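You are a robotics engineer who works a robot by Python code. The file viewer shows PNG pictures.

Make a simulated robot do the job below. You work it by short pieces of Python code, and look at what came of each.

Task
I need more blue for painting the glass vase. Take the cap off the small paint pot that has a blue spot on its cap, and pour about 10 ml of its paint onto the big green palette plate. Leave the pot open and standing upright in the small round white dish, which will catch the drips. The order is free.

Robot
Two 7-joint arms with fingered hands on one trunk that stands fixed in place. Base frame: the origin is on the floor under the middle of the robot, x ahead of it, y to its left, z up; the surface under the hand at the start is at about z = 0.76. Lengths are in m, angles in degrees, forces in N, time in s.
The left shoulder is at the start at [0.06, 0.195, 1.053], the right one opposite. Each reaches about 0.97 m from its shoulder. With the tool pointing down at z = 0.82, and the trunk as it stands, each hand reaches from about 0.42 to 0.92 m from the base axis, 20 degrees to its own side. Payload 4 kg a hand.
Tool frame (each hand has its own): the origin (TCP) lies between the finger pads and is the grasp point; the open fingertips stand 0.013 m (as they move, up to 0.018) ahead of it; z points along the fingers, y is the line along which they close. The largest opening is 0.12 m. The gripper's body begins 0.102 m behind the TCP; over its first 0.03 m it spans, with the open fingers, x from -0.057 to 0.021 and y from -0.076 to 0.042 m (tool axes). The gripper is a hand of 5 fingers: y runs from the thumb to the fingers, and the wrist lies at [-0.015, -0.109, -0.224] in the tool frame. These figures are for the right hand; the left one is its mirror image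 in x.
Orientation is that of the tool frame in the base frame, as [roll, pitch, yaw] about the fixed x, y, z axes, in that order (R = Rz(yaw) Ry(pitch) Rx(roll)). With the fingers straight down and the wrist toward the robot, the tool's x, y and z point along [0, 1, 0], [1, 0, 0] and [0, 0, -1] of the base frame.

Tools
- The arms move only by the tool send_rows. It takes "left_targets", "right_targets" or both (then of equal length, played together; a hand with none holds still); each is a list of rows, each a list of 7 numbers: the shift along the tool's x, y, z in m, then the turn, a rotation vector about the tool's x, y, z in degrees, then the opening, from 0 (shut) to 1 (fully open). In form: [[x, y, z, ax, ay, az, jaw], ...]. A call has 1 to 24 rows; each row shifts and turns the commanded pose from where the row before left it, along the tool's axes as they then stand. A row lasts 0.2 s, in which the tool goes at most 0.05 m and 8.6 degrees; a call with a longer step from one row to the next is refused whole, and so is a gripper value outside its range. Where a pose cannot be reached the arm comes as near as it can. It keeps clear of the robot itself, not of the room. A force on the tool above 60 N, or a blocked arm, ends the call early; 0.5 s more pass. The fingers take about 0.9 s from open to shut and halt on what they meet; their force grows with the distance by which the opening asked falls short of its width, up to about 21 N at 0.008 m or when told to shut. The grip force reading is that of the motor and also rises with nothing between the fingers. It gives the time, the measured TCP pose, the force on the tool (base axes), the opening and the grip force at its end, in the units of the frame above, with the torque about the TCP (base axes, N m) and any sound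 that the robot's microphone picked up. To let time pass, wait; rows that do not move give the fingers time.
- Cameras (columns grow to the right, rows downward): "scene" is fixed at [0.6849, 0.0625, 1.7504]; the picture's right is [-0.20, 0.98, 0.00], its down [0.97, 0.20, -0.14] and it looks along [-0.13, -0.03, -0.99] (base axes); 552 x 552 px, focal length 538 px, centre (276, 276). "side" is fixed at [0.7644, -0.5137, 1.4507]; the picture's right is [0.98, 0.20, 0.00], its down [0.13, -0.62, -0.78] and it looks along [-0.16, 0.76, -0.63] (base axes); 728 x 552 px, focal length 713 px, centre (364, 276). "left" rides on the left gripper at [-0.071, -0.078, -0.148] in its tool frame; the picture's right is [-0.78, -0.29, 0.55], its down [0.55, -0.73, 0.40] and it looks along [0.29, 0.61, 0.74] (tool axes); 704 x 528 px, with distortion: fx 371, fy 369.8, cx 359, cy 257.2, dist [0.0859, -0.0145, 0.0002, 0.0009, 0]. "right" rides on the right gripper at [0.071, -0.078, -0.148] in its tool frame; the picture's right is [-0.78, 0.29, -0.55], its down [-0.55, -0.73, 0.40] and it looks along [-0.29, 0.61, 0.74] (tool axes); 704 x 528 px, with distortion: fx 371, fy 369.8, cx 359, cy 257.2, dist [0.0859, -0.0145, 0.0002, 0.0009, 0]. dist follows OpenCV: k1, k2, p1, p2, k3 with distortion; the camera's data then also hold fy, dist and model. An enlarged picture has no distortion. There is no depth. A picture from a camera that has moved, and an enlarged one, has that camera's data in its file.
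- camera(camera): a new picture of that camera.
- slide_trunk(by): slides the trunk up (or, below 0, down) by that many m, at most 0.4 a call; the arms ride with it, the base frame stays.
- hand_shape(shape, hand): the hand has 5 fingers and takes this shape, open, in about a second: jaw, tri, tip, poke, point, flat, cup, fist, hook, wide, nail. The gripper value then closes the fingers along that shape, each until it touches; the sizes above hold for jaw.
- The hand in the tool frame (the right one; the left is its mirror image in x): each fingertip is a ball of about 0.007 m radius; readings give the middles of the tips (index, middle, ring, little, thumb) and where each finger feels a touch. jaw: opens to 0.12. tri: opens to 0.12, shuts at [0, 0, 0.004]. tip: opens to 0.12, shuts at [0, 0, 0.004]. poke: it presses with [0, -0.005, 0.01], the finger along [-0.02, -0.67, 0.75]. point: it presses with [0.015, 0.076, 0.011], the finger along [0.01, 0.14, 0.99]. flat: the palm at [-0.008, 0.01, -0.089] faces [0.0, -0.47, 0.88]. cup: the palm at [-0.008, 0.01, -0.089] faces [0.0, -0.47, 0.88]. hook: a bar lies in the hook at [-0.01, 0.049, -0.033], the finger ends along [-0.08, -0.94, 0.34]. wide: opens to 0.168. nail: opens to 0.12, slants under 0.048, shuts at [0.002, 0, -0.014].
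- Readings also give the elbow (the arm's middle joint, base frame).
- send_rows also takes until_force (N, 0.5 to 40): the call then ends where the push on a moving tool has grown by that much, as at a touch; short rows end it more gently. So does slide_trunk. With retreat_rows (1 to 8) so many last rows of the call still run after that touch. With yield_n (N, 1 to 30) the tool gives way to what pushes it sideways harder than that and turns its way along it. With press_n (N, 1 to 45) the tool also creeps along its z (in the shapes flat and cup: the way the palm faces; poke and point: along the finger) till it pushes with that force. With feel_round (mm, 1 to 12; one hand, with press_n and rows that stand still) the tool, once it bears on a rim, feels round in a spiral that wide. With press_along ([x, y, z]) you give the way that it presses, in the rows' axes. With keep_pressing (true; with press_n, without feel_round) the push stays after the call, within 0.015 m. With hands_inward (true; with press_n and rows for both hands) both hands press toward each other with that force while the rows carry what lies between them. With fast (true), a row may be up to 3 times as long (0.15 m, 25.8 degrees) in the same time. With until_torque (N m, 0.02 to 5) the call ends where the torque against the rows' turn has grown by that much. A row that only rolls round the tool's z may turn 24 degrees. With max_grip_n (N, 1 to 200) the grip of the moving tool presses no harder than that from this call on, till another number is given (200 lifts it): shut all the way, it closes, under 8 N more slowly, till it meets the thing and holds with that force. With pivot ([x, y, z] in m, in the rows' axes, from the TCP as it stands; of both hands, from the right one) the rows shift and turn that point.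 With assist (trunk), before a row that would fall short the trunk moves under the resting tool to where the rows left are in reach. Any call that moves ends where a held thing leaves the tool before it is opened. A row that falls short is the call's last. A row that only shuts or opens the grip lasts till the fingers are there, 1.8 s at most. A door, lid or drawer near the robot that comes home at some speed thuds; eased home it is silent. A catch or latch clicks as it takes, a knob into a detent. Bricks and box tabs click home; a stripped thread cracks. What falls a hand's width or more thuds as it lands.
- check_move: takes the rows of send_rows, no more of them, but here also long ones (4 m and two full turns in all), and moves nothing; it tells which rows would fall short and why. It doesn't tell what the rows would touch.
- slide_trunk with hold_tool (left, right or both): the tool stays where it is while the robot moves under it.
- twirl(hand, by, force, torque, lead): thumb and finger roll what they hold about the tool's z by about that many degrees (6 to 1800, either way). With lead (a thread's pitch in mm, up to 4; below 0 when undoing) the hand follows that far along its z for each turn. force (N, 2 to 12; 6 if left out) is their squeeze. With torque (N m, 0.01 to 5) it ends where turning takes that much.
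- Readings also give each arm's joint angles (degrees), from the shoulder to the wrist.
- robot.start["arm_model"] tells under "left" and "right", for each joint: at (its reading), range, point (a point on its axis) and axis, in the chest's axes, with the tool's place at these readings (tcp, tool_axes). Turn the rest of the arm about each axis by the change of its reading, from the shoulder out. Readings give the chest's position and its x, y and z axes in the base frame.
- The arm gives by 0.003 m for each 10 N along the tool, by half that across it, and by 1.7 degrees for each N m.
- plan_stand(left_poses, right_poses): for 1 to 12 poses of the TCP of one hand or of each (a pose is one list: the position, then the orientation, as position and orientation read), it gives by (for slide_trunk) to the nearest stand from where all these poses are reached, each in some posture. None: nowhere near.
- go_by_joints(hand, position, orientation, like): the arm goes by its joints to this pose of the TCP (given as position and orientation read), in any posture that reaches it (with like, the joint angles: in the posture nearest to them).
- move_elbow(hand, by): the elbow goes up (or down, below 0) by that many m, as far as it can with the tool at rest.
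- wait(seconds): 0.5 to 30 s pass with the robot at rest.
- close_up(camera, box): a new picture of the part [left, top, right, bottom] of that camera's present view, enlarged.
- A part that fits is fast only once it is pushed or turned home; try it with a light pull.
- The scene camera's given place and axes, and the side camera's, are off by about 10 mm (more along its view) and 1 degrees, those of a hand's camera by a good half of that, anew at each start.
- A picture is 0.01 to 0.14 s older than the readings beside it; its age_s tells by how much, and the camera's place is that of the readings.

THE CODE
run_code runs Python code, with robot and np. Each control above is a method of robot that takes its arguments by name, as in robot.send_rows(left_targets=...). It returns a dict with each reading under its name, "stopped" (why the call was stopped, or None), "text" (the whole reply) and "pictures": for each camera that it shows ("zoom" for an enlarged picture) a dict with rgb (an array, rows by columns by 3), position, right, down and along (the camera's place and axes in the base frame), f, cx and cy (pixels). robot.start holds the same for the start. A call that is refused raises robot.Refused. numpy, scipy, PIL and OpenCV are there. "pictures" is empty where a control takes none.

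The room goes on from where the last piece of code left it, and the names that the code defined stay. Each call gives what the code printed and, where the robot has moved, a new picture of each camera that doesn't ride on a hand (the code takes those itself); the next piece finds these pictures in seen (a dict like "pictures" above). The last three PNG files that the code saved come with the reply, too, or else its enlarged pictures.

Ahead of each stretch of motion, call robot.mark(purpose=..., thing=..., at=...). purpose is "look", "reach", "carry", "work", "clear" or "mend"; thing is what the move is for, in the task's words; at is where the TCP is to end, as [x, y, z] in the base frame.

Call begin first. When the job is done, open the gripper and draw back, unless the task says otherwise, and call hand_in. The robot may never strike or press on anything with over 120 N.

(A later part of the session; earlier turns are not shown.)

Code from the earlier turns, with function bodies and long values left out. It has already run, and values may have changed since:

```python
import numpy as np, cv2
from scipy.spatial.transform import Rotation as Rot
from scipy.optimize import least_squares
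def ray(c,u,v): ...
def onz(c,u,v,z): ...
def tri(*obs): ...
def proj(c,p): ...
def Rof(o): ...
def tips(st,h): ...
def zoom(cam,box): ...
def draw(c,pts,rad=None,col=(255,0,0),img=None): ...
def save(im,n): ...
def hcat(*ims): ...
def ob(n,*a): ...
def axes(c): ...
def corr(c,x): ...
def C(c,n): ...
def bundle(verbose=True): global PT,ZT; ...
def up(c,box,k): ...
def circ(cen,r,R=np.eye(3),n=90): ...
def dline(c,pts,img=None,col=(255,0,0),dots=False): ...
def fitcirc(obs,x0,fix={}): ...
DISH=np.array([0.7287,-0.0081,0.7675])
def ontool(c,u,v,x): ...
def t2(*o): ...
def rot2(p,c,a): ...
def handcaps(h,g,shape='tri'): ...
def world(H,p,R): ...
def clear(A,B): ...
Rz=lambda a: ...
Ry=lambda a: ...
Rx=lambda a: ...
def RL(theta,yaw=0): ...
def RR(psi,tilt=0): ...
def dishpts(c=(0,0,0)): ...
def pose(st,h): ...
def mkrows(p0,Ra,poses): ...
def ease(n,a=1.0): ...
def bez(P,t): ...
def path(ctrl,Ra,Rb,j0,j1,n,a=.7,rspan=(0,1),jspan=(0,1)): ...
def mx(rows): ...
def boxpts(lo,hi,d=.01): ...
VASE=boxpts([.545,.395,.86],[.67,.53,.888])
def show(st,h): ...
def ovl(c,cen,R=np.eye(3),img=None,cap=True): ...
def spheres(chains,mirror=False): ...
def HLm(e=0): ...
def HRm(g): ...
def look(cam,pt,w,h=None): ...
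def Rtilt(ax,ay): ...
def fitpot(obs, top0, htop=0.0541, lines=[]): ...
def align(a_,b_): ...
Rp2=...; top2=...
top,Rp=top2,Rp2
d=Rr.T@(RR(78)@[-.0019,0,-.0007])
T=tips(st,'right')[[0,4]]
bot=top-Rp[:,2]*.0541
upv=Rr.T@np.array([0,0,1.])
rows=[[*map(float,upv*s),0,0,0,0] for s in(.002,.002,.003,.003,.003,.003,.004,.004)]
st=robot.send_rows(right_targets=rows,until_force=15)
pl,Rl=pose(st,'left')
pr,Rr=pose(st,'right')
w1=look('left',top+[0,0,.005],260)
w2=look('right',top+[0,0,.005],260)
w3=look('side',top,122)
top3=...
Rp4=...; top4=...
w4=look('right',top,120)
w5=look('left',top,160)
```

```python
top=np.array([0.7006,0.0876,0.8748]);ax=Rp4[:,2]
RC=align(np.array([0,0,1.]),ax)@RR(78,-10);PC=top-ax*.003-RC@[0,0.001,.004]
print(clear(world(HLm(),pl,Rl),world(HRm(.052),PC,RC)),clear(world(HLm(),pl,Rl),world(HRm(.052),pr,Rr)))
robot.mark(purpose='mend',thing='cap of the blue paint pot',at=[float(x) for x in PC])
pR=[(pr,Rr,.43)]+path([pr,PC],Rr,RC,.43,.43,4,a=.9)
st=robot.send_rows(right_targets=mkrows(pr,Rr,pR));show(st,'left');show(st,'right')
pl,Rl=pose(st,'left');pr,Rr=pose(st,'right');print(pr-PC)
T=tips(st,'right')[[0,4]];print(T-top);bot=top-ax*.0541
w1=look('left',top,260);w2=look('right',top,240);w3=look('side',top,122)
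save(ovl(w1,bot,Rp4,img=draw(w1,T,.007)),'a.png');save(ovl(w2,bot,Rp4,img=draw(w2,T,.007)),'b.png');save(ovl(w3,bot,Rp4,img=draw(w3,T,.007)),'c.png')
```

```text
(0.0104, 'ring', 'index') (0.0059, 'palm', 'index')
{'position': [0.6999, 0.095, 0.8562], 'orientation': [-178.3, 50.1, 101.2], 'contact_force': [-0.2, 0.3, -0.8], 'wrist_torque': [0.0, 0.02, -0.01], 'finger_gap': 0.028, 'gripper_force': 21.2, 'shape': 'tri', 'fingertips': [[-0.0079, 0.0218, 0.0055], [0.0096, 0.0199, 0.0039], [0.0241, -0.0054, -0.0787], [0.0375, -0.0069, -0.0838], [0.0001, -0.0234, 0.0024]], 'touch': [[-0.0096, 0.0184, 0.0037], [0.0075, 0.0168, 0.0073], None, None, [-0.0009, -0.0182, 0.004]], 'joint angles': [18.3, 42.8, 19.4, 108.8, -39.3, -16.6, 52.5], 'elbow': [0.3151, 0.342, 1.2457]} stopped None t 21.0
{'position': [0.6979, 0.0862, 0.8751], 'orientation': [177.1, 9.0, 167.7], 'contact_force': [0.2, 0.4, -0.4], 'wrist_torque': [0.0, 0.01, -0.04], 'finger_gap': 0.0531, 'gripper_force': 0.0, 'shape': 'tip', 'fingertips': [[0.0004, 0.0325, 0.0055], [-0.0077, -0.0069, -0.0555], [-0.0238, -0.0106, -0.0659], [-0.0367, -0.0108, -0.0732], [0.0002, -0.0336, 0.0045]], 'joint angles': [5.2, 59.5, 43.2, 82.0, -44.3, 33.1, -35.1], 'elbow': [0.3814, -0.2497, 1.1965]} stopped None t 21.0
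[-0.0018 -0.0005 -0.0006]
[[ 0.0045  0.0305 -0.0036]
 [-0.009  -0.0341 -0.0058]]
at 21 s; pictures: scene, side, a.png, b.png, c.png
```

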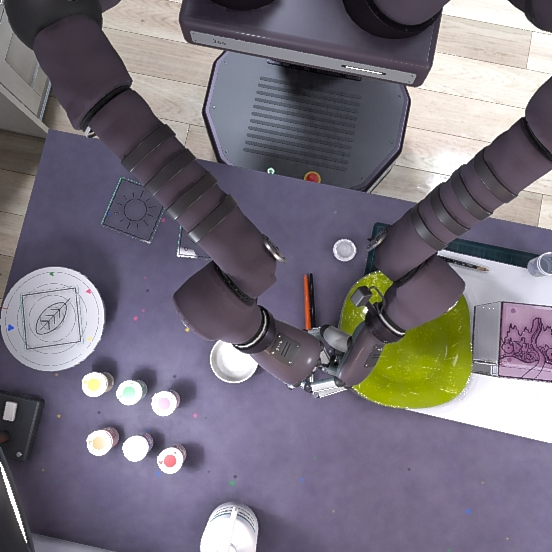

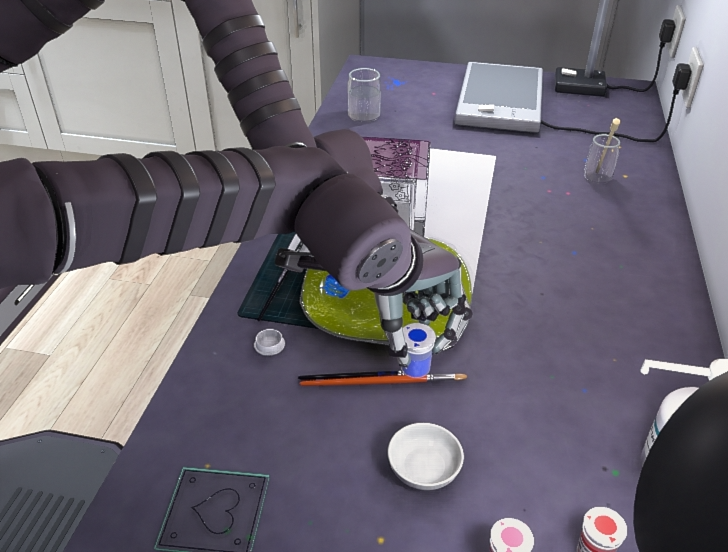

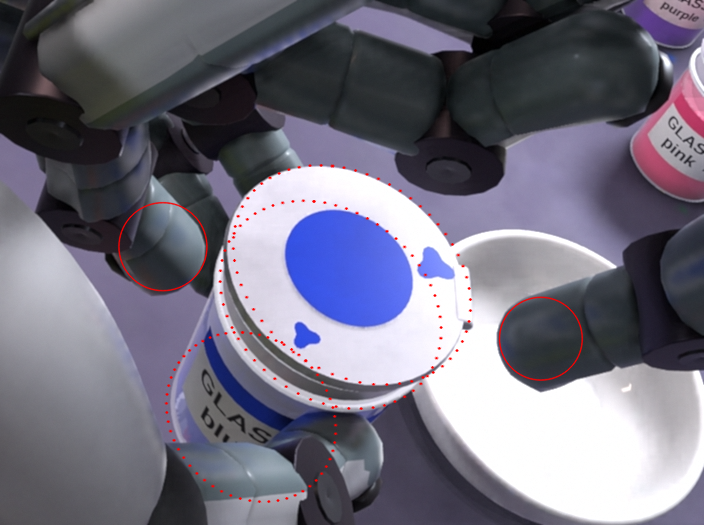

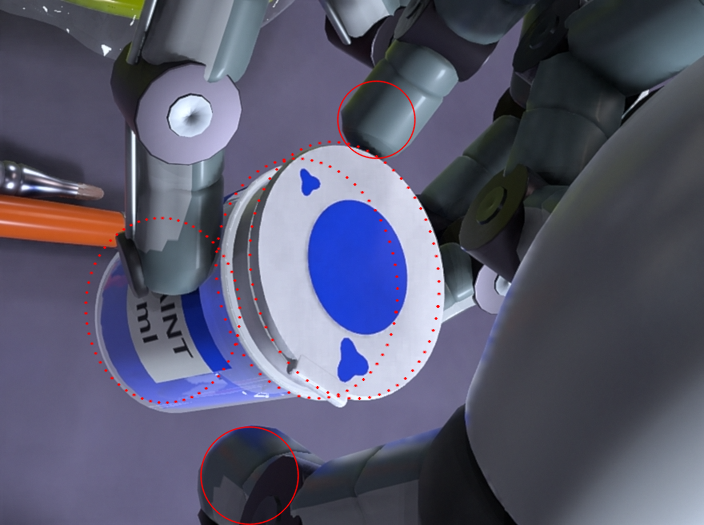

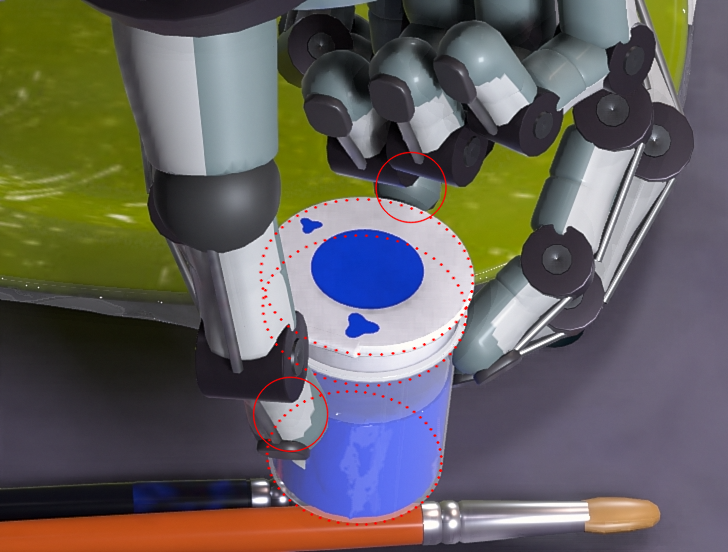

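```python
top5,Rp5=fitpot([(w1,.0541,0,[(349,268)]),(w2,.0541,0,[(357.5,267)]),(w3,.0541,0,[(367.5,269)]),
 (w1,.0541,.0202,[(318,166),(390,188),(440,233),(227,245),(250,315),(315,370),(385,385),(440,362)]),(w2,.0541,.0202,[(335,145),(405,180),(443,285),(425,365),(372,400),(259,255)]),(w3,.0541,.0202,[(365,197),(435,218),(473,277)]),
 (w2,.0005,.0176,[(95,320),(113,372),(145,403),(175,412)]),(w3,.0005,.0176,[(272,475),(305,512),(355,523),(405,511),(439,475)]),(w1,.0005,.0176,[(171,405),(176,436)])],top,
 lines=[(w2,[(200,411),(260,403)]),(w3,[(452,385),(443,455)]),(w1,[(210,305),(178,375)])])
ti=tri((w1,160,252),(w2,378,117),(w3,407,190));tt=tri((w1,541,343),(w2,249,475),(w3,291,416));print(ti,tt)
Rq=Rp5@RR(78);print('tips in cap frame (x,y,down)',Rq.T@(ti[0]-top5),Rq.T@(tt[0]-top5),(T-top5)@Rq)
print(Rl.T@(top5-pl),Rl.T@Rp5[:,2])
```

```text
top [0.7006 0.0883 0.8755] axis [-0.0059 -0.016   0.9999] tilt 1.0 rms 0.63
(array([0.7047, 0.1183, 0.8709]), [0.0004, 0.0009, 0.0006]) (array([0.6915, 0.0534, 0.8685]), [0.0005, 0.0003, 0.0003])
tips in cap frame (x,y,down) [0.0023 0.0302 0.0051] [ 0.0017 -0.0361  0.0063] [[ 0.0018  0.0301  0.0047]
 [ 0.0016 -0.036   0.0059]]
[-0.0191 -0.0008 -0.0072] [-0.7764 -0.0276 -0.6297]
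at 21 s; pictures: none, as the robot has not moved
```

```python
top,Rp=top5,Rp5
d=Rr.T@(Rq@[-.0011,.0018,-.001])
st=robot.send_rows(right_targets=[[*map(float,d),1.5,0,0,.41],[0,0,0,0,0,0,.40],[0,0,0,0,0,0,0]],max_grip_n=7);show(st,'left');show(st,'right')
pl,Rl=pose(st,'left');pr,Rr=pose(st,'right')
T=tips(st,'right')[[0,4]];print((T-top)@Rq);bot=top-Rp[:,2]*.0541
w1=look('left',top,200);w2=look('right',top,200);w3=look('side',top,122)
save(draw(w1,T,.007),'a.png');save(draw(w2,T,.007),'b.png');save(draw(w3,T,.007),'c.png')
```

```text
{'position': [0.6999, 0.0947, 0.8563], 'orientation': [-178.5, 50.1, 101.1], 'contact_force': [1.0, -1.1, -0.2], 'mean force': [-0.21, -0.59, -0.32], 'wrist_torque': [0.06, 0.0, -0.02], 'finger_gap': 0.028, 'gripper_force': 21.3, 'shape': 'tri', 'fingertips': [[-0.0079, 0.0218, 0.0055], [0.0096, 0.0199, 0.0039], [0.0241, -0.0054, -0.0787], [0.0375, -0.0069, -0.0838], [0.0002, -0.0239, 0.0035]], 'touch': [[-0.0099, 0.018, 0.0034], [0.0078, 0.0165, 0.0071], None, None, [-0.0016, -0.0184, 0.004]], 'joint angles': [18.3, 42.8, 19.3, 108.8, -39.2, -16.6, 52.5], 'elbow': [0.3151, 0.342, 1.2457]} stopped None t 23.0
{'position': [0.7007, 0.087, 0.8765], 'orientation': [178.6, 9.2, 167.5], 'contact_force': [-0.4, 0.8, -0.2], 'mean force': [0.06, 0.51, 0.0], 'wrist_torque': [0.0, 0.0, 0.0], 'finger_gap': 0.0363, 'gripper_force': 6.8, 'shape': 'tip', 'fingertips': [[0.0005, 0.0233, 0.0044], [-0.0077, -0.0075, -0.0628], [-0.0241, -0.0094, -0.0731], [-0.0373, -0.0099, -0.0783], [-0.0005, -0.0247, 0.0024]], 'touch': [[-0.0002, 0.02, 0.004], None, None, None, [-0.0002, -0.0214, 0.0009]], 'joint angles': [3.6, 59.6, 42.1, 80.8, -44.9, 34.2, -34.0], 'elbow': [0.3789, -0.2469, 1.202]} stopped None t 23.0
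[[-0.0007  0.0221  0.0032]
 [-0.0011 -0.0259  0.0014]]
at 23 s; pictures: scene, side, a.png, b.png, c.png
```

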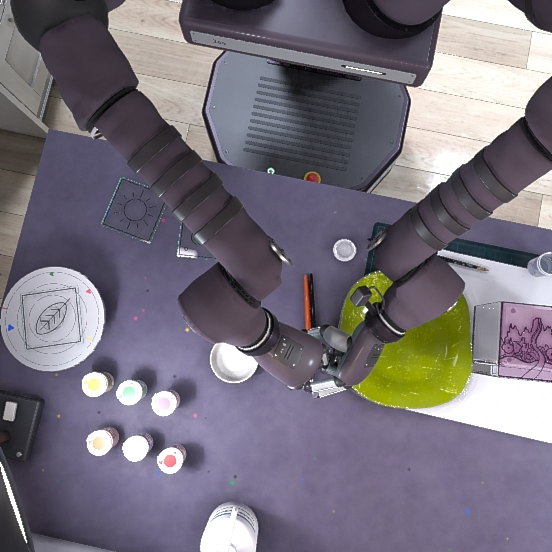

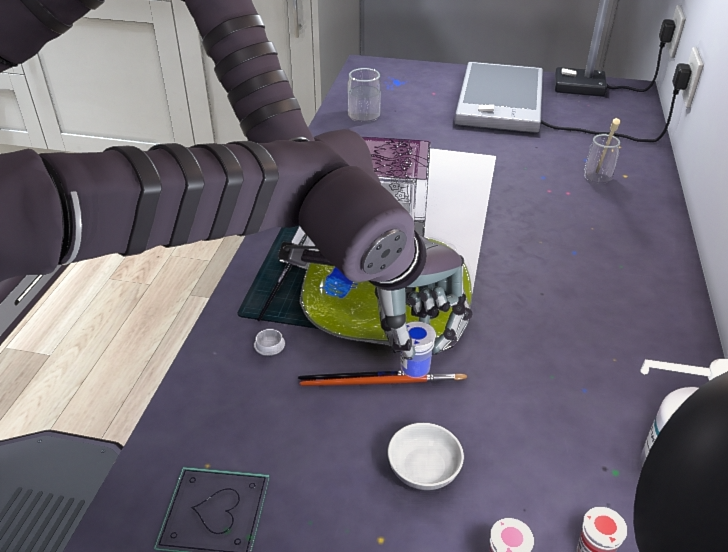

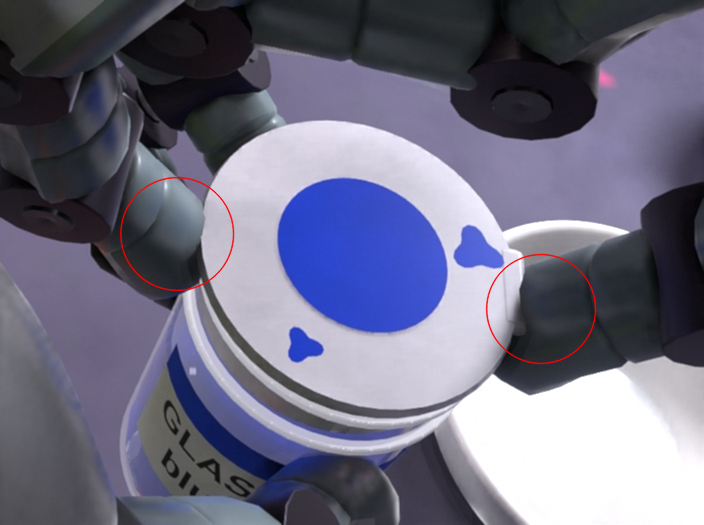

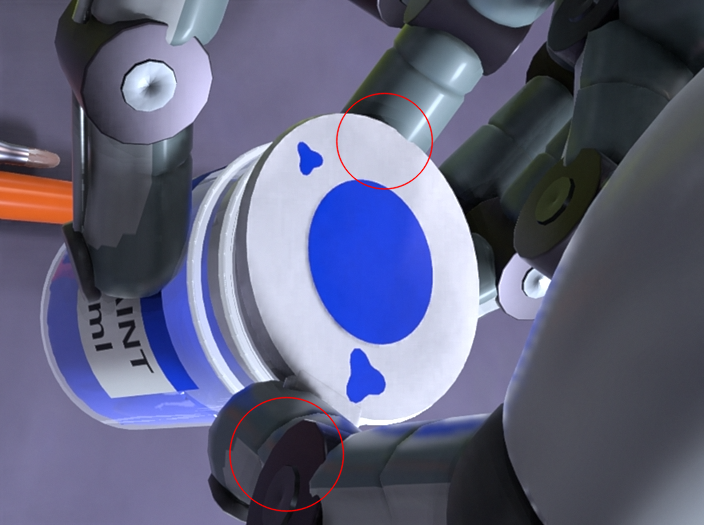

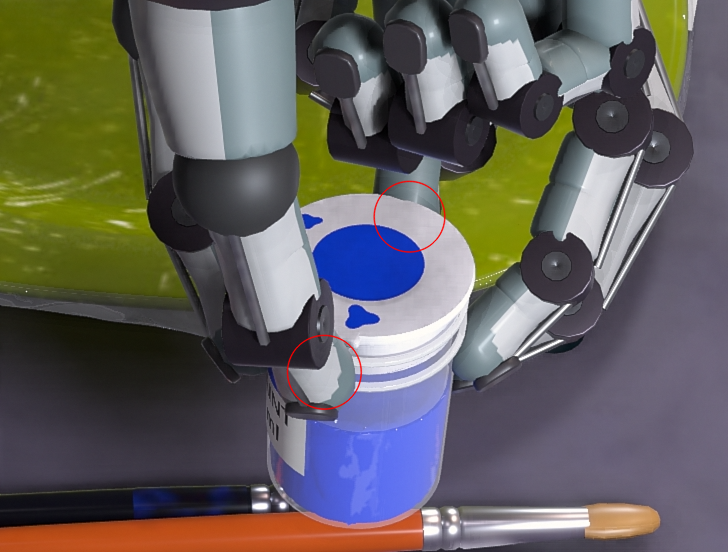

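```python
upv=Rr.T@Rp[:,2]
robot.mark(purpose='work',thing='cap of the blue paint pot',at=[float(x) for x in pr+[0,-.004,.026]])
side=Rr.T@np.array([0,-1.,0])
rows=[[*map(float,upv*s+side*q),0,0,0,0] for s,q in((.002,0),(.004,0),(.005,0),(.005,0),(.005,.0015),(.005,.0025))]
st=robot.send_rows(right_targets=rows,until_force=8);print(st['text'])
pl,Rl=pose(st,'left');pr,Rr=pose(st,'right')
w1=look('left',top+[0,0,.012],300);w2=look('right',top+[0,0,.012],260);w3=look('side',top+[0,0,.005],122)
save(w1['rgb'],'a.png');save(w2['rgb'],'b.png');save(w3['rgb'],'c.png')
```

```text
time: 24.7
left_position: [0.6999, 0.095, 0.8562]
left_orientation: [-178.3, 50.1, 101.2]
left_contact_force: [0.3, 0.5, -0.8]
left_wrist_torque: [0.0, 0.01, -0.02]
left_finger_gap: 0.0274
left_gripper_force: 21.0
left_shape: tri
left_fingertips: [[-0.0079, 0.0218, 0.0055], [0.0091, 0.0213, 0.0047], [0.0241, -0.0054, -0.0787], [0.0375, -0.0069, -0.0838], [0.0016, -0.0221, 0.0029]]
left_touch: [[-0.0102, 0.0177, 0.0044], [0.0082, 0.0169, 0.0071], -, -, [-0.0003, -0.018, 0.0042]]
left_joint angles: [18.3, 42.9, 19.4, 108.8, -39.3, -16.5, 52.5]
left_elbow: [0.3151, 0.342, 1.2457]
right_position: [0.6984, 0.0829, 0.9002]
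right_orientation: [178.6, 9.2, 167.5]
right_contact_force: [-0.4, 0.2, -0.4]
right_wrist_torque: [0.0, -0.02, -0.02]
right_finger_gap: 0.0331
right_gripper_force: 7.1
right_shape: tip
right_fingertips: [[0.0003, 0.0221, 0.0036], [-0.0081, -0.0051, -0.0709], [-0.0242, -0.006, -0.0781], [-0.0381, -0.0063, -0.084], [0.0, -0.0238, 0.0034]]
right_touch: [[-0.0003, 0.0193, 0.0017], -, -, -, [-0.0012, -0.0209, -0.0011]]
right_joint angles: [3.8, 57.6, 43.5, 80.5, -43.6, 36.5, -34.3]
right_elbow: [0.3723, -0.2473, 1.2098]
right joints allow a turn about the tool's z of: [100.0, -50.0]
trunk travel left (down, up): [-0.475, 0.115]
chest position: [0.0033, 0.0004, 1.0526]
chest axes: [[1.0, 0.0, -0.0027], [0.0, 1.0, -0.0006], [0.0027, 0.0006, 1.0]]
at 25 s; pictures: scene, side, a.png, b.png, c.png
```

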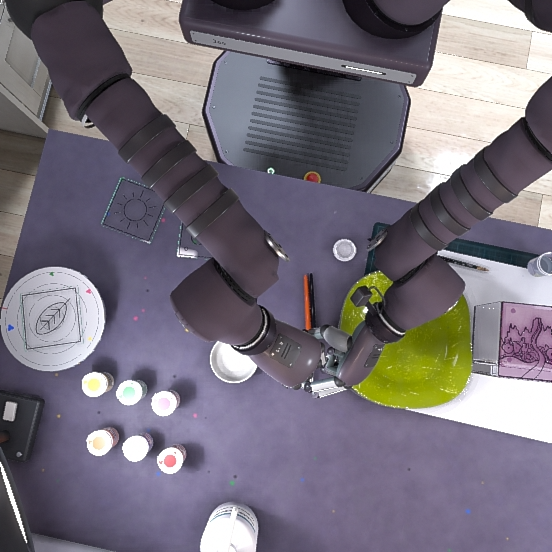

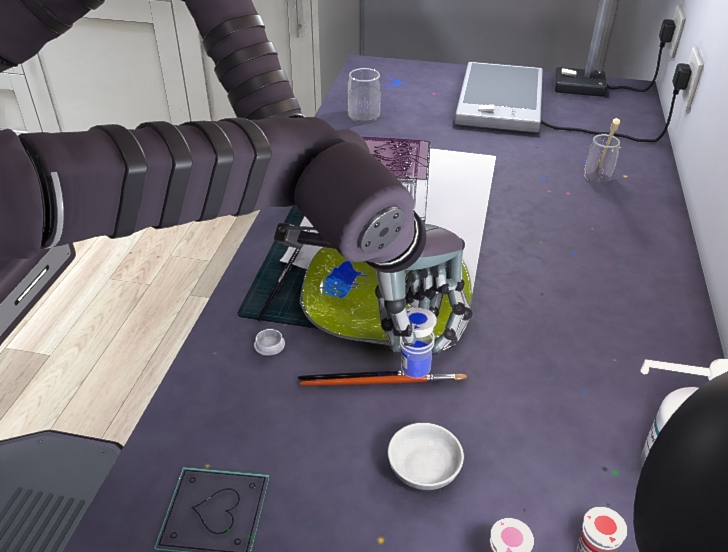

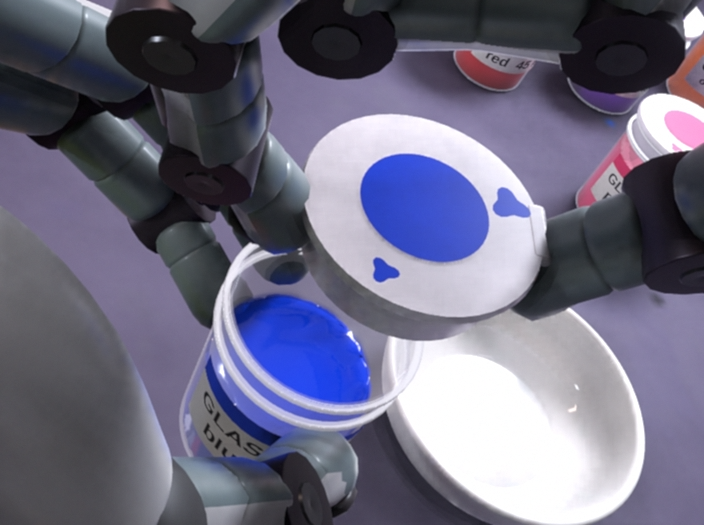

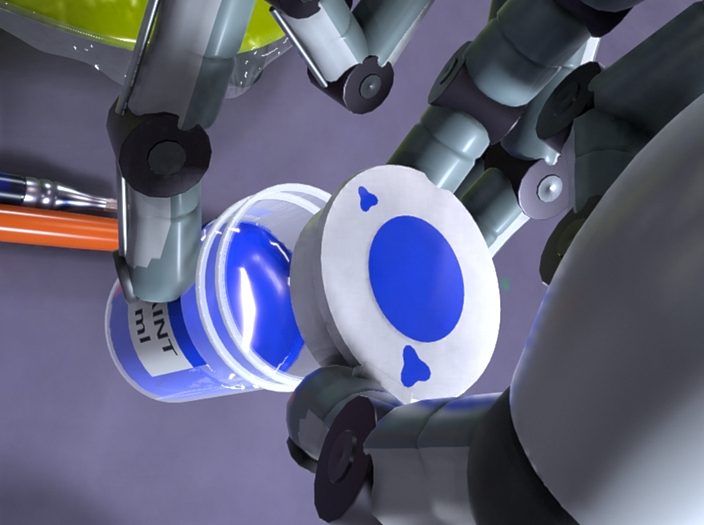

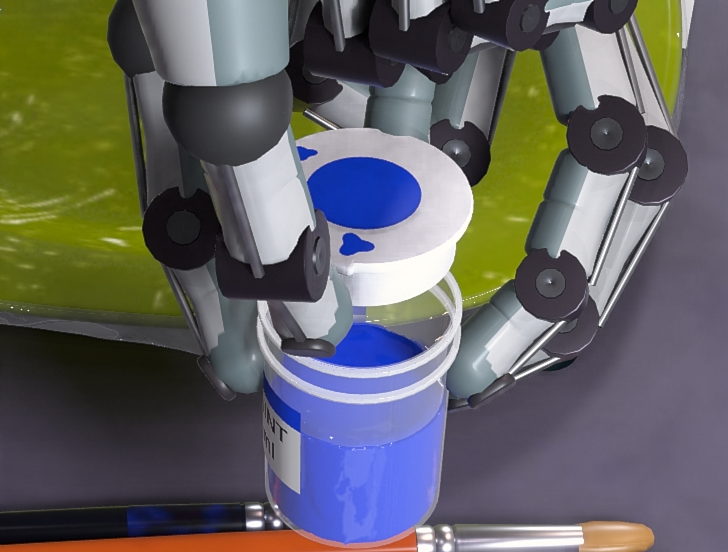

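```python
ctop,Rc_=fitpot([(w1,.0541,0,[(424,208)]),(w2,.0541,0,[(417,279)]),(w3,.0541,0,[(364,193)]),
 (w1,.0541,.0202,[(395,114),(460,130),(515,175),(304,185),(325,250),(390,300),(455,317),(515,300)]),(w2,.0541,.0202,[(388,165),(465,205),(500,300),(480,370),(322,255),(335,330)]),(w3,.0541,.0202,[(362,128),(430,146),(473,203),(445,246),(385,263)])],top+[0,0,.024])
pr,Rr=pose(st,'right');c_t=Rr.T@(ctop-pr);cax_t=Rr.T@Rc_[:,2];print(c_t,cax_t,(tips(st,'right')[[0,4]]-ctop)@Rc_)
for h_ in (.010,.011,.012,.013):
    e=[]
    for c_,pts in((w3,[(365,306),(410,298),(445,275)]),(w1,[(340,310),(385,334),(425,340),(460,333)]),(w2,[(290,285),(300,335)])):
        for u_,v_ in pts:
            o,d=ray(c_,u_,v_);cen=ctop-Rc_[:,2]*h_;w=o+d*((cen-o)@Rc_[:,2])/(d@Rc_[:,2]);e.append(np.linalg.norm(w-cen))
    print(h_,np.array(e))
```

```text
top [0.7005 0.0833 0.9057] axis [-0.0458  0.0559  0.9974] tilt 4.1 rms 0.52
[-0.0028  0.001  -0.0051] [-0.1034  0.0689 -0.9923] [[ 0.0025  0.0217 -0.0075]
 [-0.0071 -0.0231 -0.0104]]
0.01 [0.0201 0.0196 0.0186 0.02   0.0198 0.0195 0.0191 0.0185 0.0193]
0.011 [0.0189 0.0185 0.018  0.0193 0.0192 0.019  0.0188 0.0178 0.0185]
0.012 [0.0177 0.0175 0.0174 0.0186 0.0185 0.0184 0.0185 0.017  0.0178]
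0.013 [0.0165 0.0165 0.0169 0.0179 0.0179 0.0179 0.0182 0.0163 0.0171]
at 25 s; pictures: none, as the robot has not moved
```

```python
Rlev=align(Rc_[:,2],np.array([0,0,1.]))@Rr
RS=Rz(-30)@Rlev@Rx(2)
tt_=np.array(st['right_fingertips'])[[0,4]];print((tt_@RS.T)[:,2],(RS@c_t)[2]-.0122,RS@cax_t)
low=min((tt_@RS.T)[:,2].min()-.007,(RS@c_t)[2]-.0122)
PS=np.array([.655,-.10,ZT-low]);print(PS)
robot.mark(purpose='carry',thing='cap of the blue paint pot',at=[float(x) for x in PS])
pR=path([pr,pr+[-.01,-.09,.015],PS+[0,0,.12],PS+[0,0,.008]],Rr,RS,0,0,12,a=.92,rspan=(.15,.9))
rR=mkrows(pr,Rr,pR);print(mx(rR),[clear(world(HLm(),pl,Rl),world(HRm(.036),q,Rq))[0] for q,Rq,j in pR],[clear(dishpts(DISH),world(HRm(.036),q,Rq))[0] for q,Rq,j in pR])
ck=robot.check_move(right_targets=rR)['text'].split('\n')[0];print(ck)
if ck.startswith('every'):
    st=robot.send_rows(right_targets=rR);show(st,'right')
    if not st['stopped']:
        pr,Rr=pose(st,'right');dz=pr[2]-PS[2];print('left to go',dz)
        dn=Rr.T@[0,0,-1.];st=robot.send_rows(right_targets=[[*map(float,dn*dz*s),0,0,0,0] for s in(.4,.35,.25)],until_force=2.5);show(st,'right')
pr,Rr=pose(st,'right')
w2=look('right',pr,260);w3=look('side',pr,122);save(w2['rgb'],'a.png');save(w3['rgb'],'b.png')
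```

```text
[-0.0029 -0.0042] -0.006816088994179702 [0.0236 0.0254 0.9994]
[ 0.655  -0.1     0.7718]
(12, np.float64(0.0315), np.float64(4.89)) [0.0251, 0.0303, 0.0399, 0.055, 0.0713, 0.0894, 0.1058, 0.1153, 0.1222, 0.1272, 0.1292, 0.1298] [0.102, 0.1015, 0.1016, 0.1006, 0.0959, 0.0852, 0.0703, 0.0558, 0.0449, 0.034, 0.0285, 0.0265]
every row is in reach
{'position': [0.6557, -0.1001, 0.7824], 'orientation': [178.1, 5.8, 137.2], 'contact_force': [1.2, 0.6, -0.2], 'wrist_torque': [0.01, 0.02, 0.01], 'finger_gap': 0.0328, 'gripper_force': 6.8, 'shape': 'tip', 'fingertips': [[0.0003, 0.0221, 0.0036], [-0.0081, -0.0051, -0.0709], [-0.0242, -0.006, -0.0781], [-0.0381, -0.0063, -0.084], [0.0, -0.0238, 0.0034]], 'touch': [[-0.0005, 0.0192, 0.0022], None, None, None, [-0.0016, -0.0199, -0.0017]], 'joint angles': [-1.3, 44.1, 5.0, 108.0, -38.4, -2.1, -11.9], 'elbow': [0.3335, -0.2625, 1.2691]} stopped None t 27.6
left to go 0.010597014880500688
{'position': [0.6557, -0.1004, 0.7742], 'orientation': [178.2, 5.8, 137.2], 'contact_force': [0.3, -0.2, 0.2], 'wrist_torque': [0.0, 0.01, -0.04], 'finger_gap': 0.0327, 'gripper_force': 6.5, 'shape': 'tip', 'fingertips': [[0.0003, 0.0221, 0.0036], [-0.0081, -0.0051, -0.0709], [-0.0242, -0.006, -0.0781], [-0.0381, -0.0063, -0.084], [-0.0017, -0.0239, 0.0025]], 'touch': [[-0.0008, 0.0189, 0.0023], None, None, None, [-0.0008, -0.0211, 0.0007]], 'joint angles': [-1.7, 45.0, 4.2, 107.8, -38.1, -2.9, -12.2], 'elbow': [0.3358, -0.2591, 1.2648]} stopped stopped in row 3 (right hand): the force on the tool changed by as much as was asked; the commanded pose now lies on the row's line, as far along as the tool got t 28.9
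at 29 s; pictures: scene, side, a.png, b.png
```

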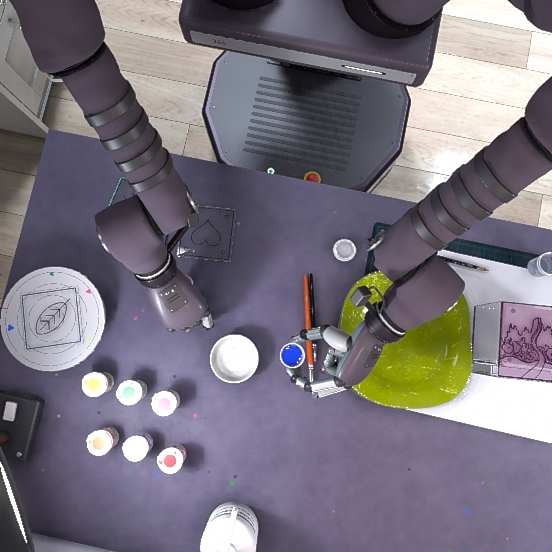

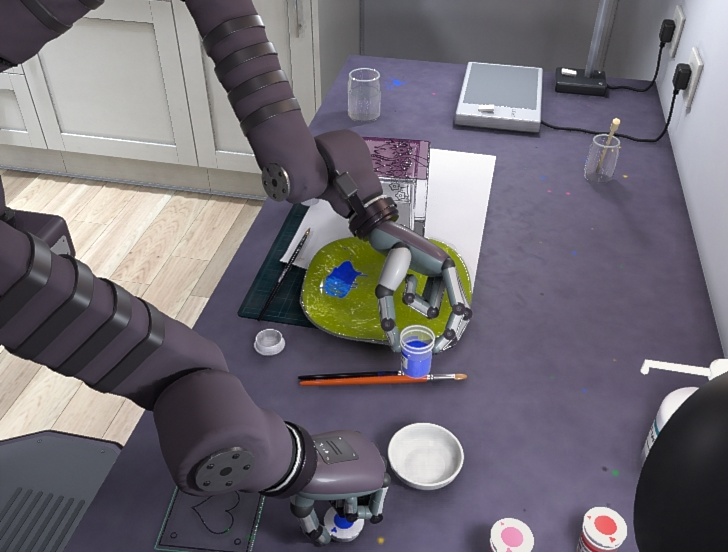

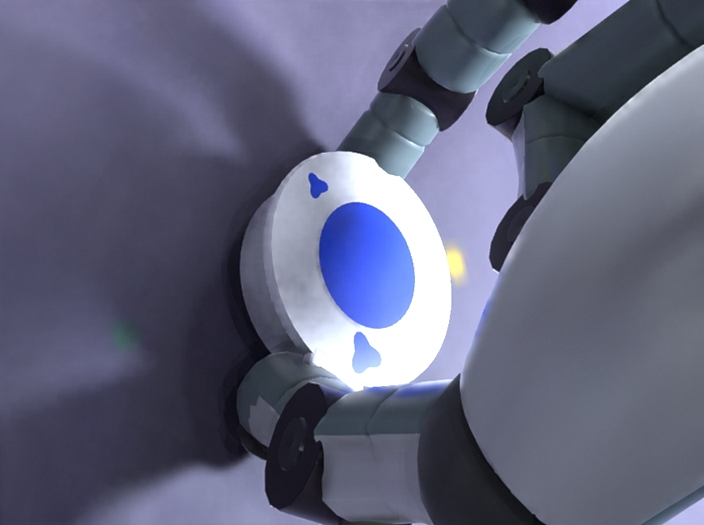

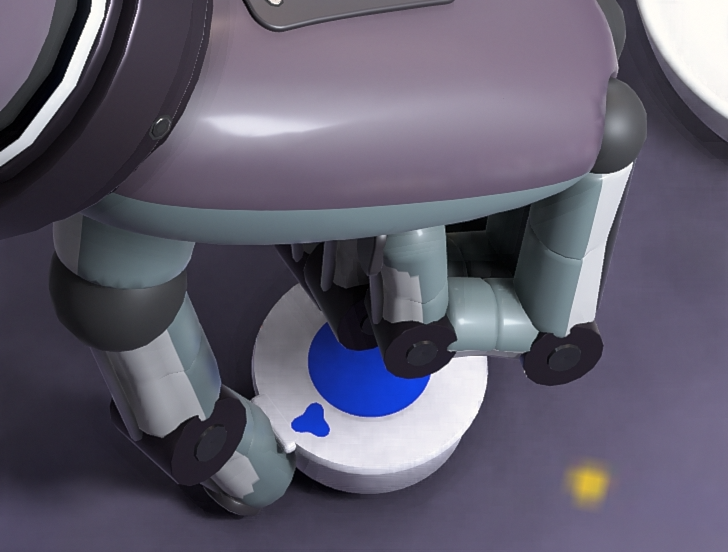

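```python
PB=np.array([.55,-.15,.93])
robot.mark(purpose='clear',thing='cap of the blue paint pot',at=[float(x) for x in PB])
p1=pr+[0,0,.0015]
pR=[(p1,Rr,.33),(p1,Rr,.42),(p1,Rr,.5)]+path([p1,p1+[0,0,.09],PB],Rr,Rr,.5,.6,8,a=.85)
rR=mkrows(pr,Rr,pR);print(mx(rR))
st=robot.send_rows(right_targets=rR);show(st,'right');show(st,'left')
pl,Rl=pose(st,'left');top=pl+Rl@[-0.0191,-0.0008,-0.0072]
w1=look('left',top-[0,0,.015],200);w2=look('right',top-[0,0,.025],118);w3=look('side',top-[0,0,.025],122);w4=look('scene',top,92)
save(w1['rgb'],'a.png');save(hcat(w2['rgb'],w4['rgb']),'b.png');save(up(w3,(230,110,510,450),3)['rgb'],'c.png')
```

```text
(11, np.float64(0.0355), np.float64(0.0))
{'position': [0.5495, -0.1488, 0.9286], 'orientation': [178.1, 5.8, 137.2], 'contact_force': [-0.4, 0.1, 0.2], 'wrist_torque': [0.03, 0.0, 0.01], 'finger_gap': 0.0717, 'gripper_force': 0.1, 'shape': 'tip', 'fingertips': [[-0.0009, 0.0417, 0.0046], [-0.0076, -0.0079, -0.0564], [-0.0233, -0.0104, -0.0657], [-0.0369, -0.0086, -0.074], [0.001, -0.043, 0.003]], 'joint angles': [21.9, 15.0, 33.3, 126.4, -27.0, 12.1, -21.4], 'elbow': [0.1806, -0.3323, 1.3576]} stopped None t 32.2
{'position': [0.7007, 0.0941, 0.8557], 'orientation': [-178.3, 50.1, 101.2], 'contact_force': [0.0, -0.6, -0.8], 'wrist_torque': [-0.02, 0.01, 0.0], 'finger_gap': 0.0272, 'gripper_force': 21.3, 'shape': 'tri', 'fingertips': [[-0.0079, 0.0218, 0.0055], [0.0093, 0.0195, 0.0042], [0.0241, -0.0054, -0.0787], [0.0375, -0.0069, -0.0838], [-0.0001, -0.0227, 0.0031]], 'touch': [[-0.0088, 0.0178, 0.0032], [0.0079, 0.0169, 0.0072], None, None, [-0.0005, -0.018, 0.0034]], 'joint angles': [18.4, 43.0, 19.4, 108.6, -39.4, -16.4, 52.6], 'elbow': [0.3165, 0.342, 1.2467]} stopped None t 32.2
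at 32 s; pictures: scene, side, a.png, b.png, c.png
```

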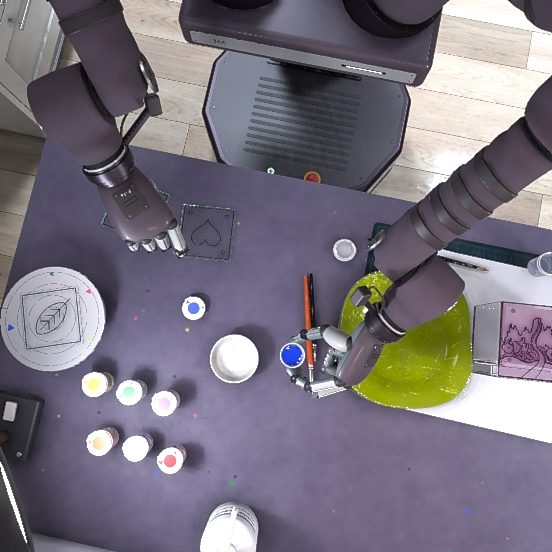

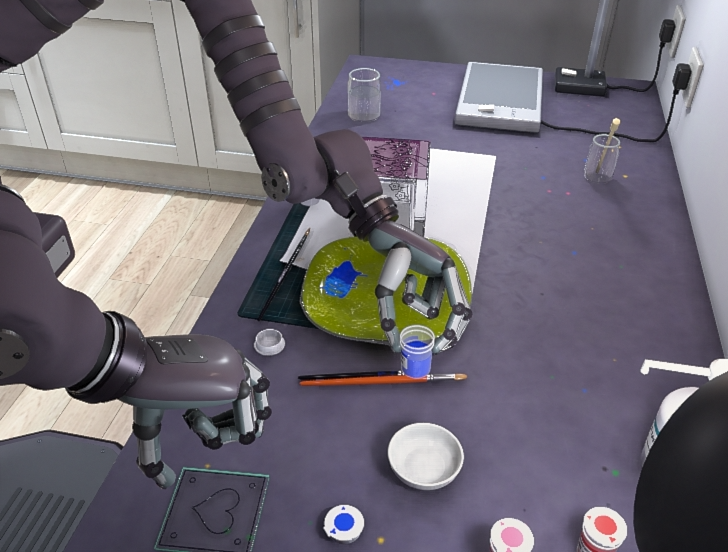

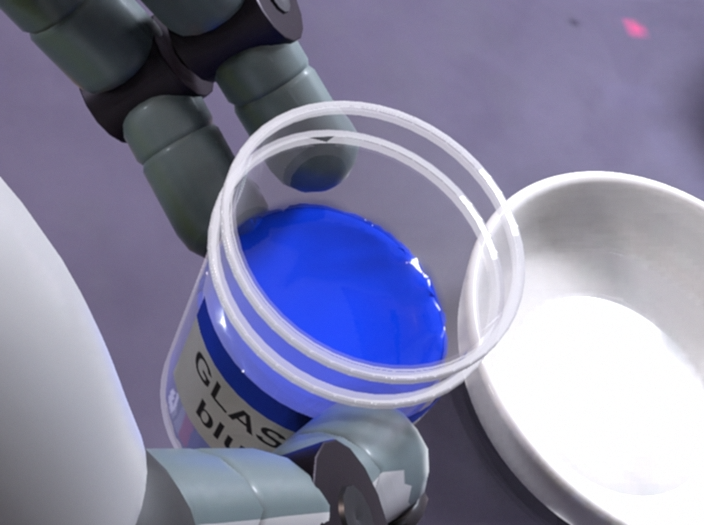

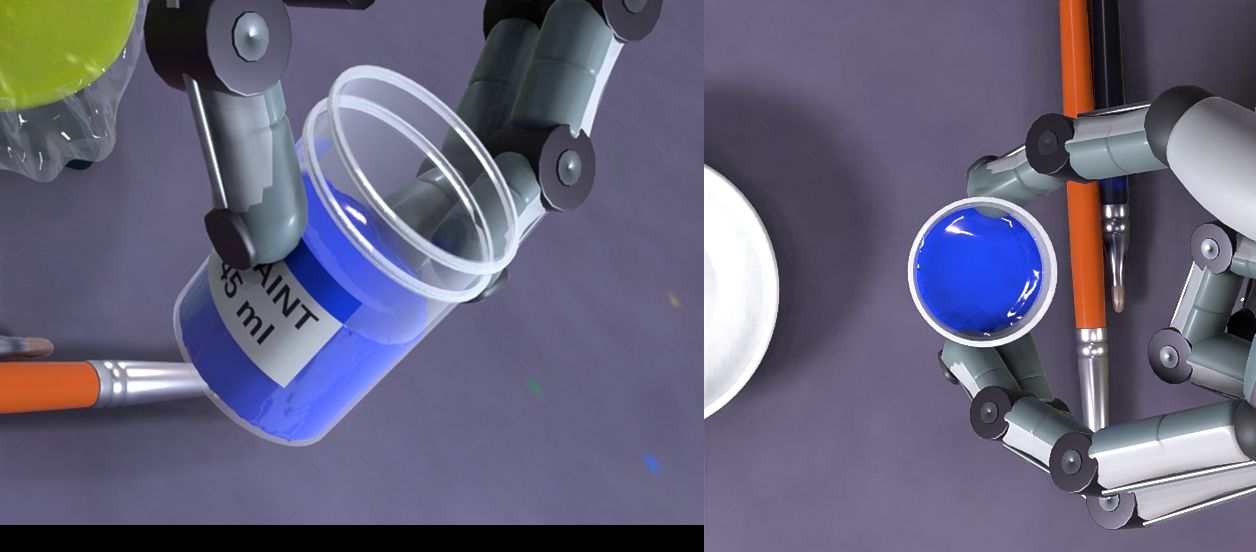

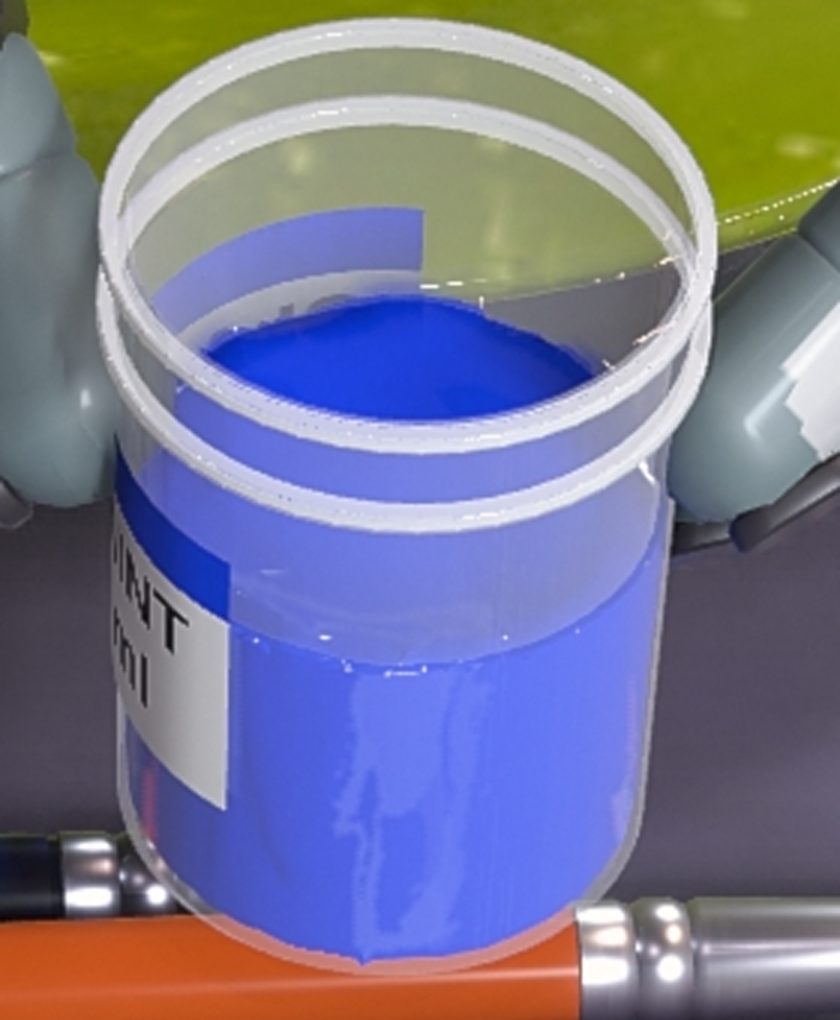

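```python
W3=up(w3,(230,110,510,450),3)
rimobs=[(w1,[(345,106),(420,128),(485,182),(519,265),(497,332),(450,365),(400,376),(320,352),(255,295),(226,215),(262,131)]),
 (w2,[(362,71),(420,98),(480,157),(513,230),(490,268),(430,251),(370,192),(336,125)]),
 (w4,[(982-704,201),(1053-704,272),(983-704,343),(912-704,272)]),
 (W3,[(390,33),(560,68),(670,160),(705,255),(640,365),(530,422),(420,437),(280,404),(160,320),(113,220),(160,125),(260,60)])]
b2=[(w1,[(330,135),(420,163),(480,230),(380,401),(300,375),(240,315)]),(w2,[(345,100),(420,152),(470,205),(490,270),(455,297),(390,270),(330,200),(308,140)]),(W3,[(385,110),(560,155),(230,150),(420,518),(280,487),(560,490),(160,405)])]
botobs=[(w2,[(174,315),(200,382),(250,428),(300,446)]),(W3,[(125,820),(200,915),(300,962),(400,973),(520,945),(610,885)]),(w1,[(160,395),(170,438)])]
lev=[(W3,[(235,628),(300,652),(400,667),(500,655),(580,622),(645,562)]),(w2,[(350,325),(375,340),(400,343),(420,335)])]
levfar=[(W3,[(215,345),(300,318),(400,298),(500,320),(580,362)]),(w1,[(260,217),(310,204),(370,225),(420,268),(445,330)])]
def cres(c,pts,cen,n,r_):
    out=[]
    for u,v in pts:
        o,d=ray(c,u,v);w=o+d*((cen-o)@n)/(d@n);out.append((np.linalg.norm(w-cen)-r_)*1000*abs(d@n)**.5)
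    return out
def shift(c,s): c=dict(c);c['position']=c['position']+s[0]*c['right']+s[1]*c['down'];return c
def f(x):
    n=Rtilt(*x[3:5])[:,2];out=[];sh={id(w1):x[10:12],id(w2):x[12:14],id(w4):x[14:16],id(W3):[0,0]}
    for c,pts in rimobs: out+=cres(shift(c,sh[id(c)]),pts,x[:3],n,x[5])
    for c,pts in b2: out+=cres(shift(c,sh[id(c)]),pts,x[:3]-n*x[6],n,x[7])
    for c,pts in botobs: out+=cres(shift(c,sh[id(c)]),pts,x[:3]-n*x[8],n,x[9])
    return np.r_[out,x[10:]*300]
s=least_squares(f,np.r_[top,0,0,.019,.007,.019,.05,.0176,np.zeros(6)],x_scale=.001);x=s.x;print(x,np.sqrt(np.mean(s.fun**2)))
n=Rtilt(*x[3:5])[:,2];rim=x[:3];print('axis',n,'in tool',Rl.T@(rim-pl),Rl.T@n)
for nm,L in(('near',lev),('far',levfar)):
  for rr in (.0172,.0176,.018):
    s2=least_squares(lambda h:np.concatenate([cres(c,p,rim-n*h[0],np.array([0,0,1.]),rr) for c,p in L]),[.02],x_scale=.001);print(nm,rr,s2.x,np.std(s2.fun).round(2))
s2=least_squares(lambda h:np.concatenate([cres(c,p,rim-n*h[0],np.array([0,0,1.]),h[1]) for c,p in lev+levfar]),[.02,.0175],x_scale=.001);print('both',s2.x)
```

```text
[ 0.7006  0.0888  0.8725 -0.029  -0.0073  0.019   0.0069  0.019   0.0488  0.0181  0.0001 -0.0012  0.0003 -0.0014  0.0006  0.    ] 0.28544812853259466
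axis [-0.0073  0.029   0.9996] in tool [-0.0162 -0.0013 -0.0068] [-0.7477 -0.0212 -0.6637]
near 0.0172 [0.022] 0.32
near 0.0176 [0.0216] 0.28
near 0.018 [0.0212] 0.29
far 0.0172 [0.0228] 0.44
far 0.0176 [0.0233] 0.49
far 0.018 [0.0238] 0.55
both [0.0224 0.0169]
at 32 s; pictures: none, as the robot has not moved
```

```python
def vol(tilt,drop=0.,r0=.0168,r1=.018,H=.0497):
    zs=(np.arange(400)+.5)/400*H;rs=r0+(r1-r0)*zs/H;t=np.radians(tilt)
    # surface: height above lip = -drop ; point (x toward lip, z)
    x0=r1-((H-zs)*np.cos(t)-drop)/max(np.sin(t),1e-6)
    u=np.clip(x0/rs,-1,1);A=rs**2*(np.arccos(u)-u*np.sqrt(1-u*u));return A.sum()*H/400*1e6
V0=vol(0.001,drop=.0225);print('V0',V0,'cap',vol(0.001))
for t in range(48,82,2): print(t,round(V0-vol(t),1),round(V0-vol(t,-.0015),1),round(V0-vol(t,-.003),1))
rim_t=Rl.T@(rim-pl);ax_t=Rl.T@n
RUP=align(n,np.array([0,0,1.]))@Rl           # tool orientation with the pot upright
fw=RUP[:,2]*[1,1,0];fw/=np.linalg.norm(fw);kx=np.cross([0,0,1.],fw);print(fw,kx)
def pourpose(lip,tilt,yaw=0):
    Q=Rz(yaw)@Rot.from_rotvec(kx*np.radians(tilt)).as_matrix();R=Q@RUP
    lip_t=rim_t+RUP.T@(fw*.019);return np.array(lip)-R@lip_t,R
def potpts(p,R):
    n_=R@ax_t;Q=align(np.array([0,0,1.]),n_) if n_[2]<.999999 else np.eye(3);c=p+R@rim_t
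    return np.vstack([circ(c,.02,Q,40),circ(c-n_*.05,.018,Q,40)])
LIP=np.array([.648,.262,.805])
for t in (40,50,60,70,78):
    p,R=pourpose(LIP+[0,0,max(0,(68-t))*.0006],t);W=world(HLm(),p,R)
    print(t,p,'pot low',potpts(p,R)[:,2].min().round(4),'hand low',(W[0][:,2]-W[1]).min().round(4),clear(W,VASE))
```

```text
V0 25.083162492553356 cap 47.29082135398518
48 -2.7 -4.8 -6.9
50 -1.3 -3.5 -5.7
52 0.2 -2.1 -4.4
54 1.8 -0.6 -3.0
56 3.6 1.0 -1.4
58 5.4 2.8 0.2
60 7.2 4.6 2.0
62 9.0 6.5 3.9
64 10.7 8.2 5.7
66 12.4 10.0 7.5
68 14.0 11.7 9.2
70 15.5 13.3 10.9
72 17.0 14.9 12.5
74 18.4 16.4 14.1
76 19.7 17.8 15.6
78 20.9 19.1 17.0
80 22.0 20.3 18.4
[ 0.1539 -0.9881 -0.    ] [ 0.9881  0.1539 -0.    ]
40 [0.6442 0.2914 0.8249] pot low 0.7841 hand low 0.8125 (0.0351, 'little', 'box')
50 [0.6444 0.2904 0.824 ] pot low 0.7844 hand low 0.8128 (0.0494, 'little', 'box')
60 [0.6447 0.2886 0.8229] pot low 0.7857 hand low 0.8103 (0.0621, 'little', 'box')
70 [0.6451 0.2859 0.8225] pot low 0.7888 hand low 0.8088 (0.0755, 'little', 'box')
78 [0.6455 0.2833 0.8257] pot low 0.7956 hand low 0.8112 (0.0875, 'little', 'box')
at 32 s; pictures: none, as the robot has not moved
```

```python
LIP=np.array([.648,.272,.808])
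def lipat(t): return LIP+[0,0,max(0,(66-t))*.0006]
p44,R44=pourpose(lipat(44),44)
robot.mark(purpose='carry',thing='open blue paint pot, over the green palette plate',at=[float(x) for x in p44])
pL=path([pl,pl+[-.015,.07,.008],p44+[.008,-.04,.03],p44],Rl,R44,0,0,13,a=.95,rspan=(0,1))
rL=mkrows(pl,Rl,pL);print(mx(rL))
for p,R,j in pL: print(p,potpts(p,R)[:,2].min().round(3),clear(world(HLm(),p,R),VASE)[:2])
ck=robot.check_move(left_targets=rL)['text'].split('\n')[0];print(ck)
def views(k=3):
    global w1,w2,w3,w4,pl,Rl
    pl,Rl=pose(st,'left');c=pl+Rl@(rim_t-ax_t*.02)
    w1=look('left',c,240);w2=look('right',c-[0,0,.012],118);w3=look('side',c-[0,0,.012],122);w4=look('scene',c,92)
def ovl2(c,rim,n_,img=None):
    Q=align(np.array([0,0,1.]),n_)
    for h_,r_ in((0,.019),(.0069,.019),(.0488,.0178)): img=dline(c,circ(rim-n_*h_,r_,Q,50),img,dots=True)
    return img
if ck.startswith('every'):
    st=robot.send_rows(left_targets=rL,max_grip_n=15);show(st,'left');views()
    rim,n=pl+Rl@rim_t,Rl@ax_t;print('tilt',np.degrees(np.arccos(n[2])))
    save(ovl2(w1,rim,n),'a.png');save(ovl2(w2,rim,n),'b.png');save(ovl2(w3,rim,n),'c.png')
```

```text
(13, np.float64(0.0249), np.float64(5.18))
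[0.6998 0.0983 0.8562] 0.823 (0.1237, 'wrist')
[0.6974 0.1087 0.8571] 0.823 (0.1247, 'wrist')
[0.6937 0.124  0.8581] 0.823 (0.1268, 'wrist')
[0.6887 0.1431 0.8587] 0.822 (0.1273, 'palm')
[0.6826 0.1649 0.8585] 0.821 (0.1172, 'palm')
[0.6759 0.1883 0.8573] 0.818 (0.1044, 'palm')
[0.6689 0.2121 0.8549] 0.815 (0.0908, 'palm')
[0.6621 0.2352 0.8512] 0.811 (0.0787, 'palm')
[0.6559 0.2564 0.8463] 0.805 (0.0652, 'little')
[0.6508 0.2746 0.8404] 0.8 (0.0521, 'little')
[0.6471 0.2886 0.8341] 0.793 (0.0412, 'little')
[0.645  0.2976 0.8289] 0.788 (0.0342, 'little')
[0.6443 0.3011 0.8264] 0.786 (0.0314, 'little')
every row is in reach
{'position': [0.6432, 0.3011, 0.827], 'orientation': [180.0, 4.3, 100.5], 'contact_force': [0.7, -0.3, -0.5], 'wrist_torque': [0.0, -0.02, 0.0], 'finger_gap': 0.0275, 'gripper_force': 15.3, 'shape': 'tri', 'fingertips': [[-0.009, 0.0217, 0.0051], [0.0092, 0.02, 0.0047], [0.0241, -0.0054, -0.0787], [0.0375, -0.0069, -0.0838], [-0.0013, -0.0229, 0.0042]], 'touch': [[-0.0095, 0.0187, 0.0039], [0.0071, 0.0157, 0.0074], None, None, [-0.0004, -0.0186, 0.0039]], 'joint angles': [-21.4, 39.3, -35.6, 112.2, -25.1, -6.4, 31.3], 'elbow': [0.2973, 0.2132, 1.316]} stopped None t 35.5
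tilt 44.11706748357207
at 36 s; pictures: scene, side, a.png, b.png, c.png
```

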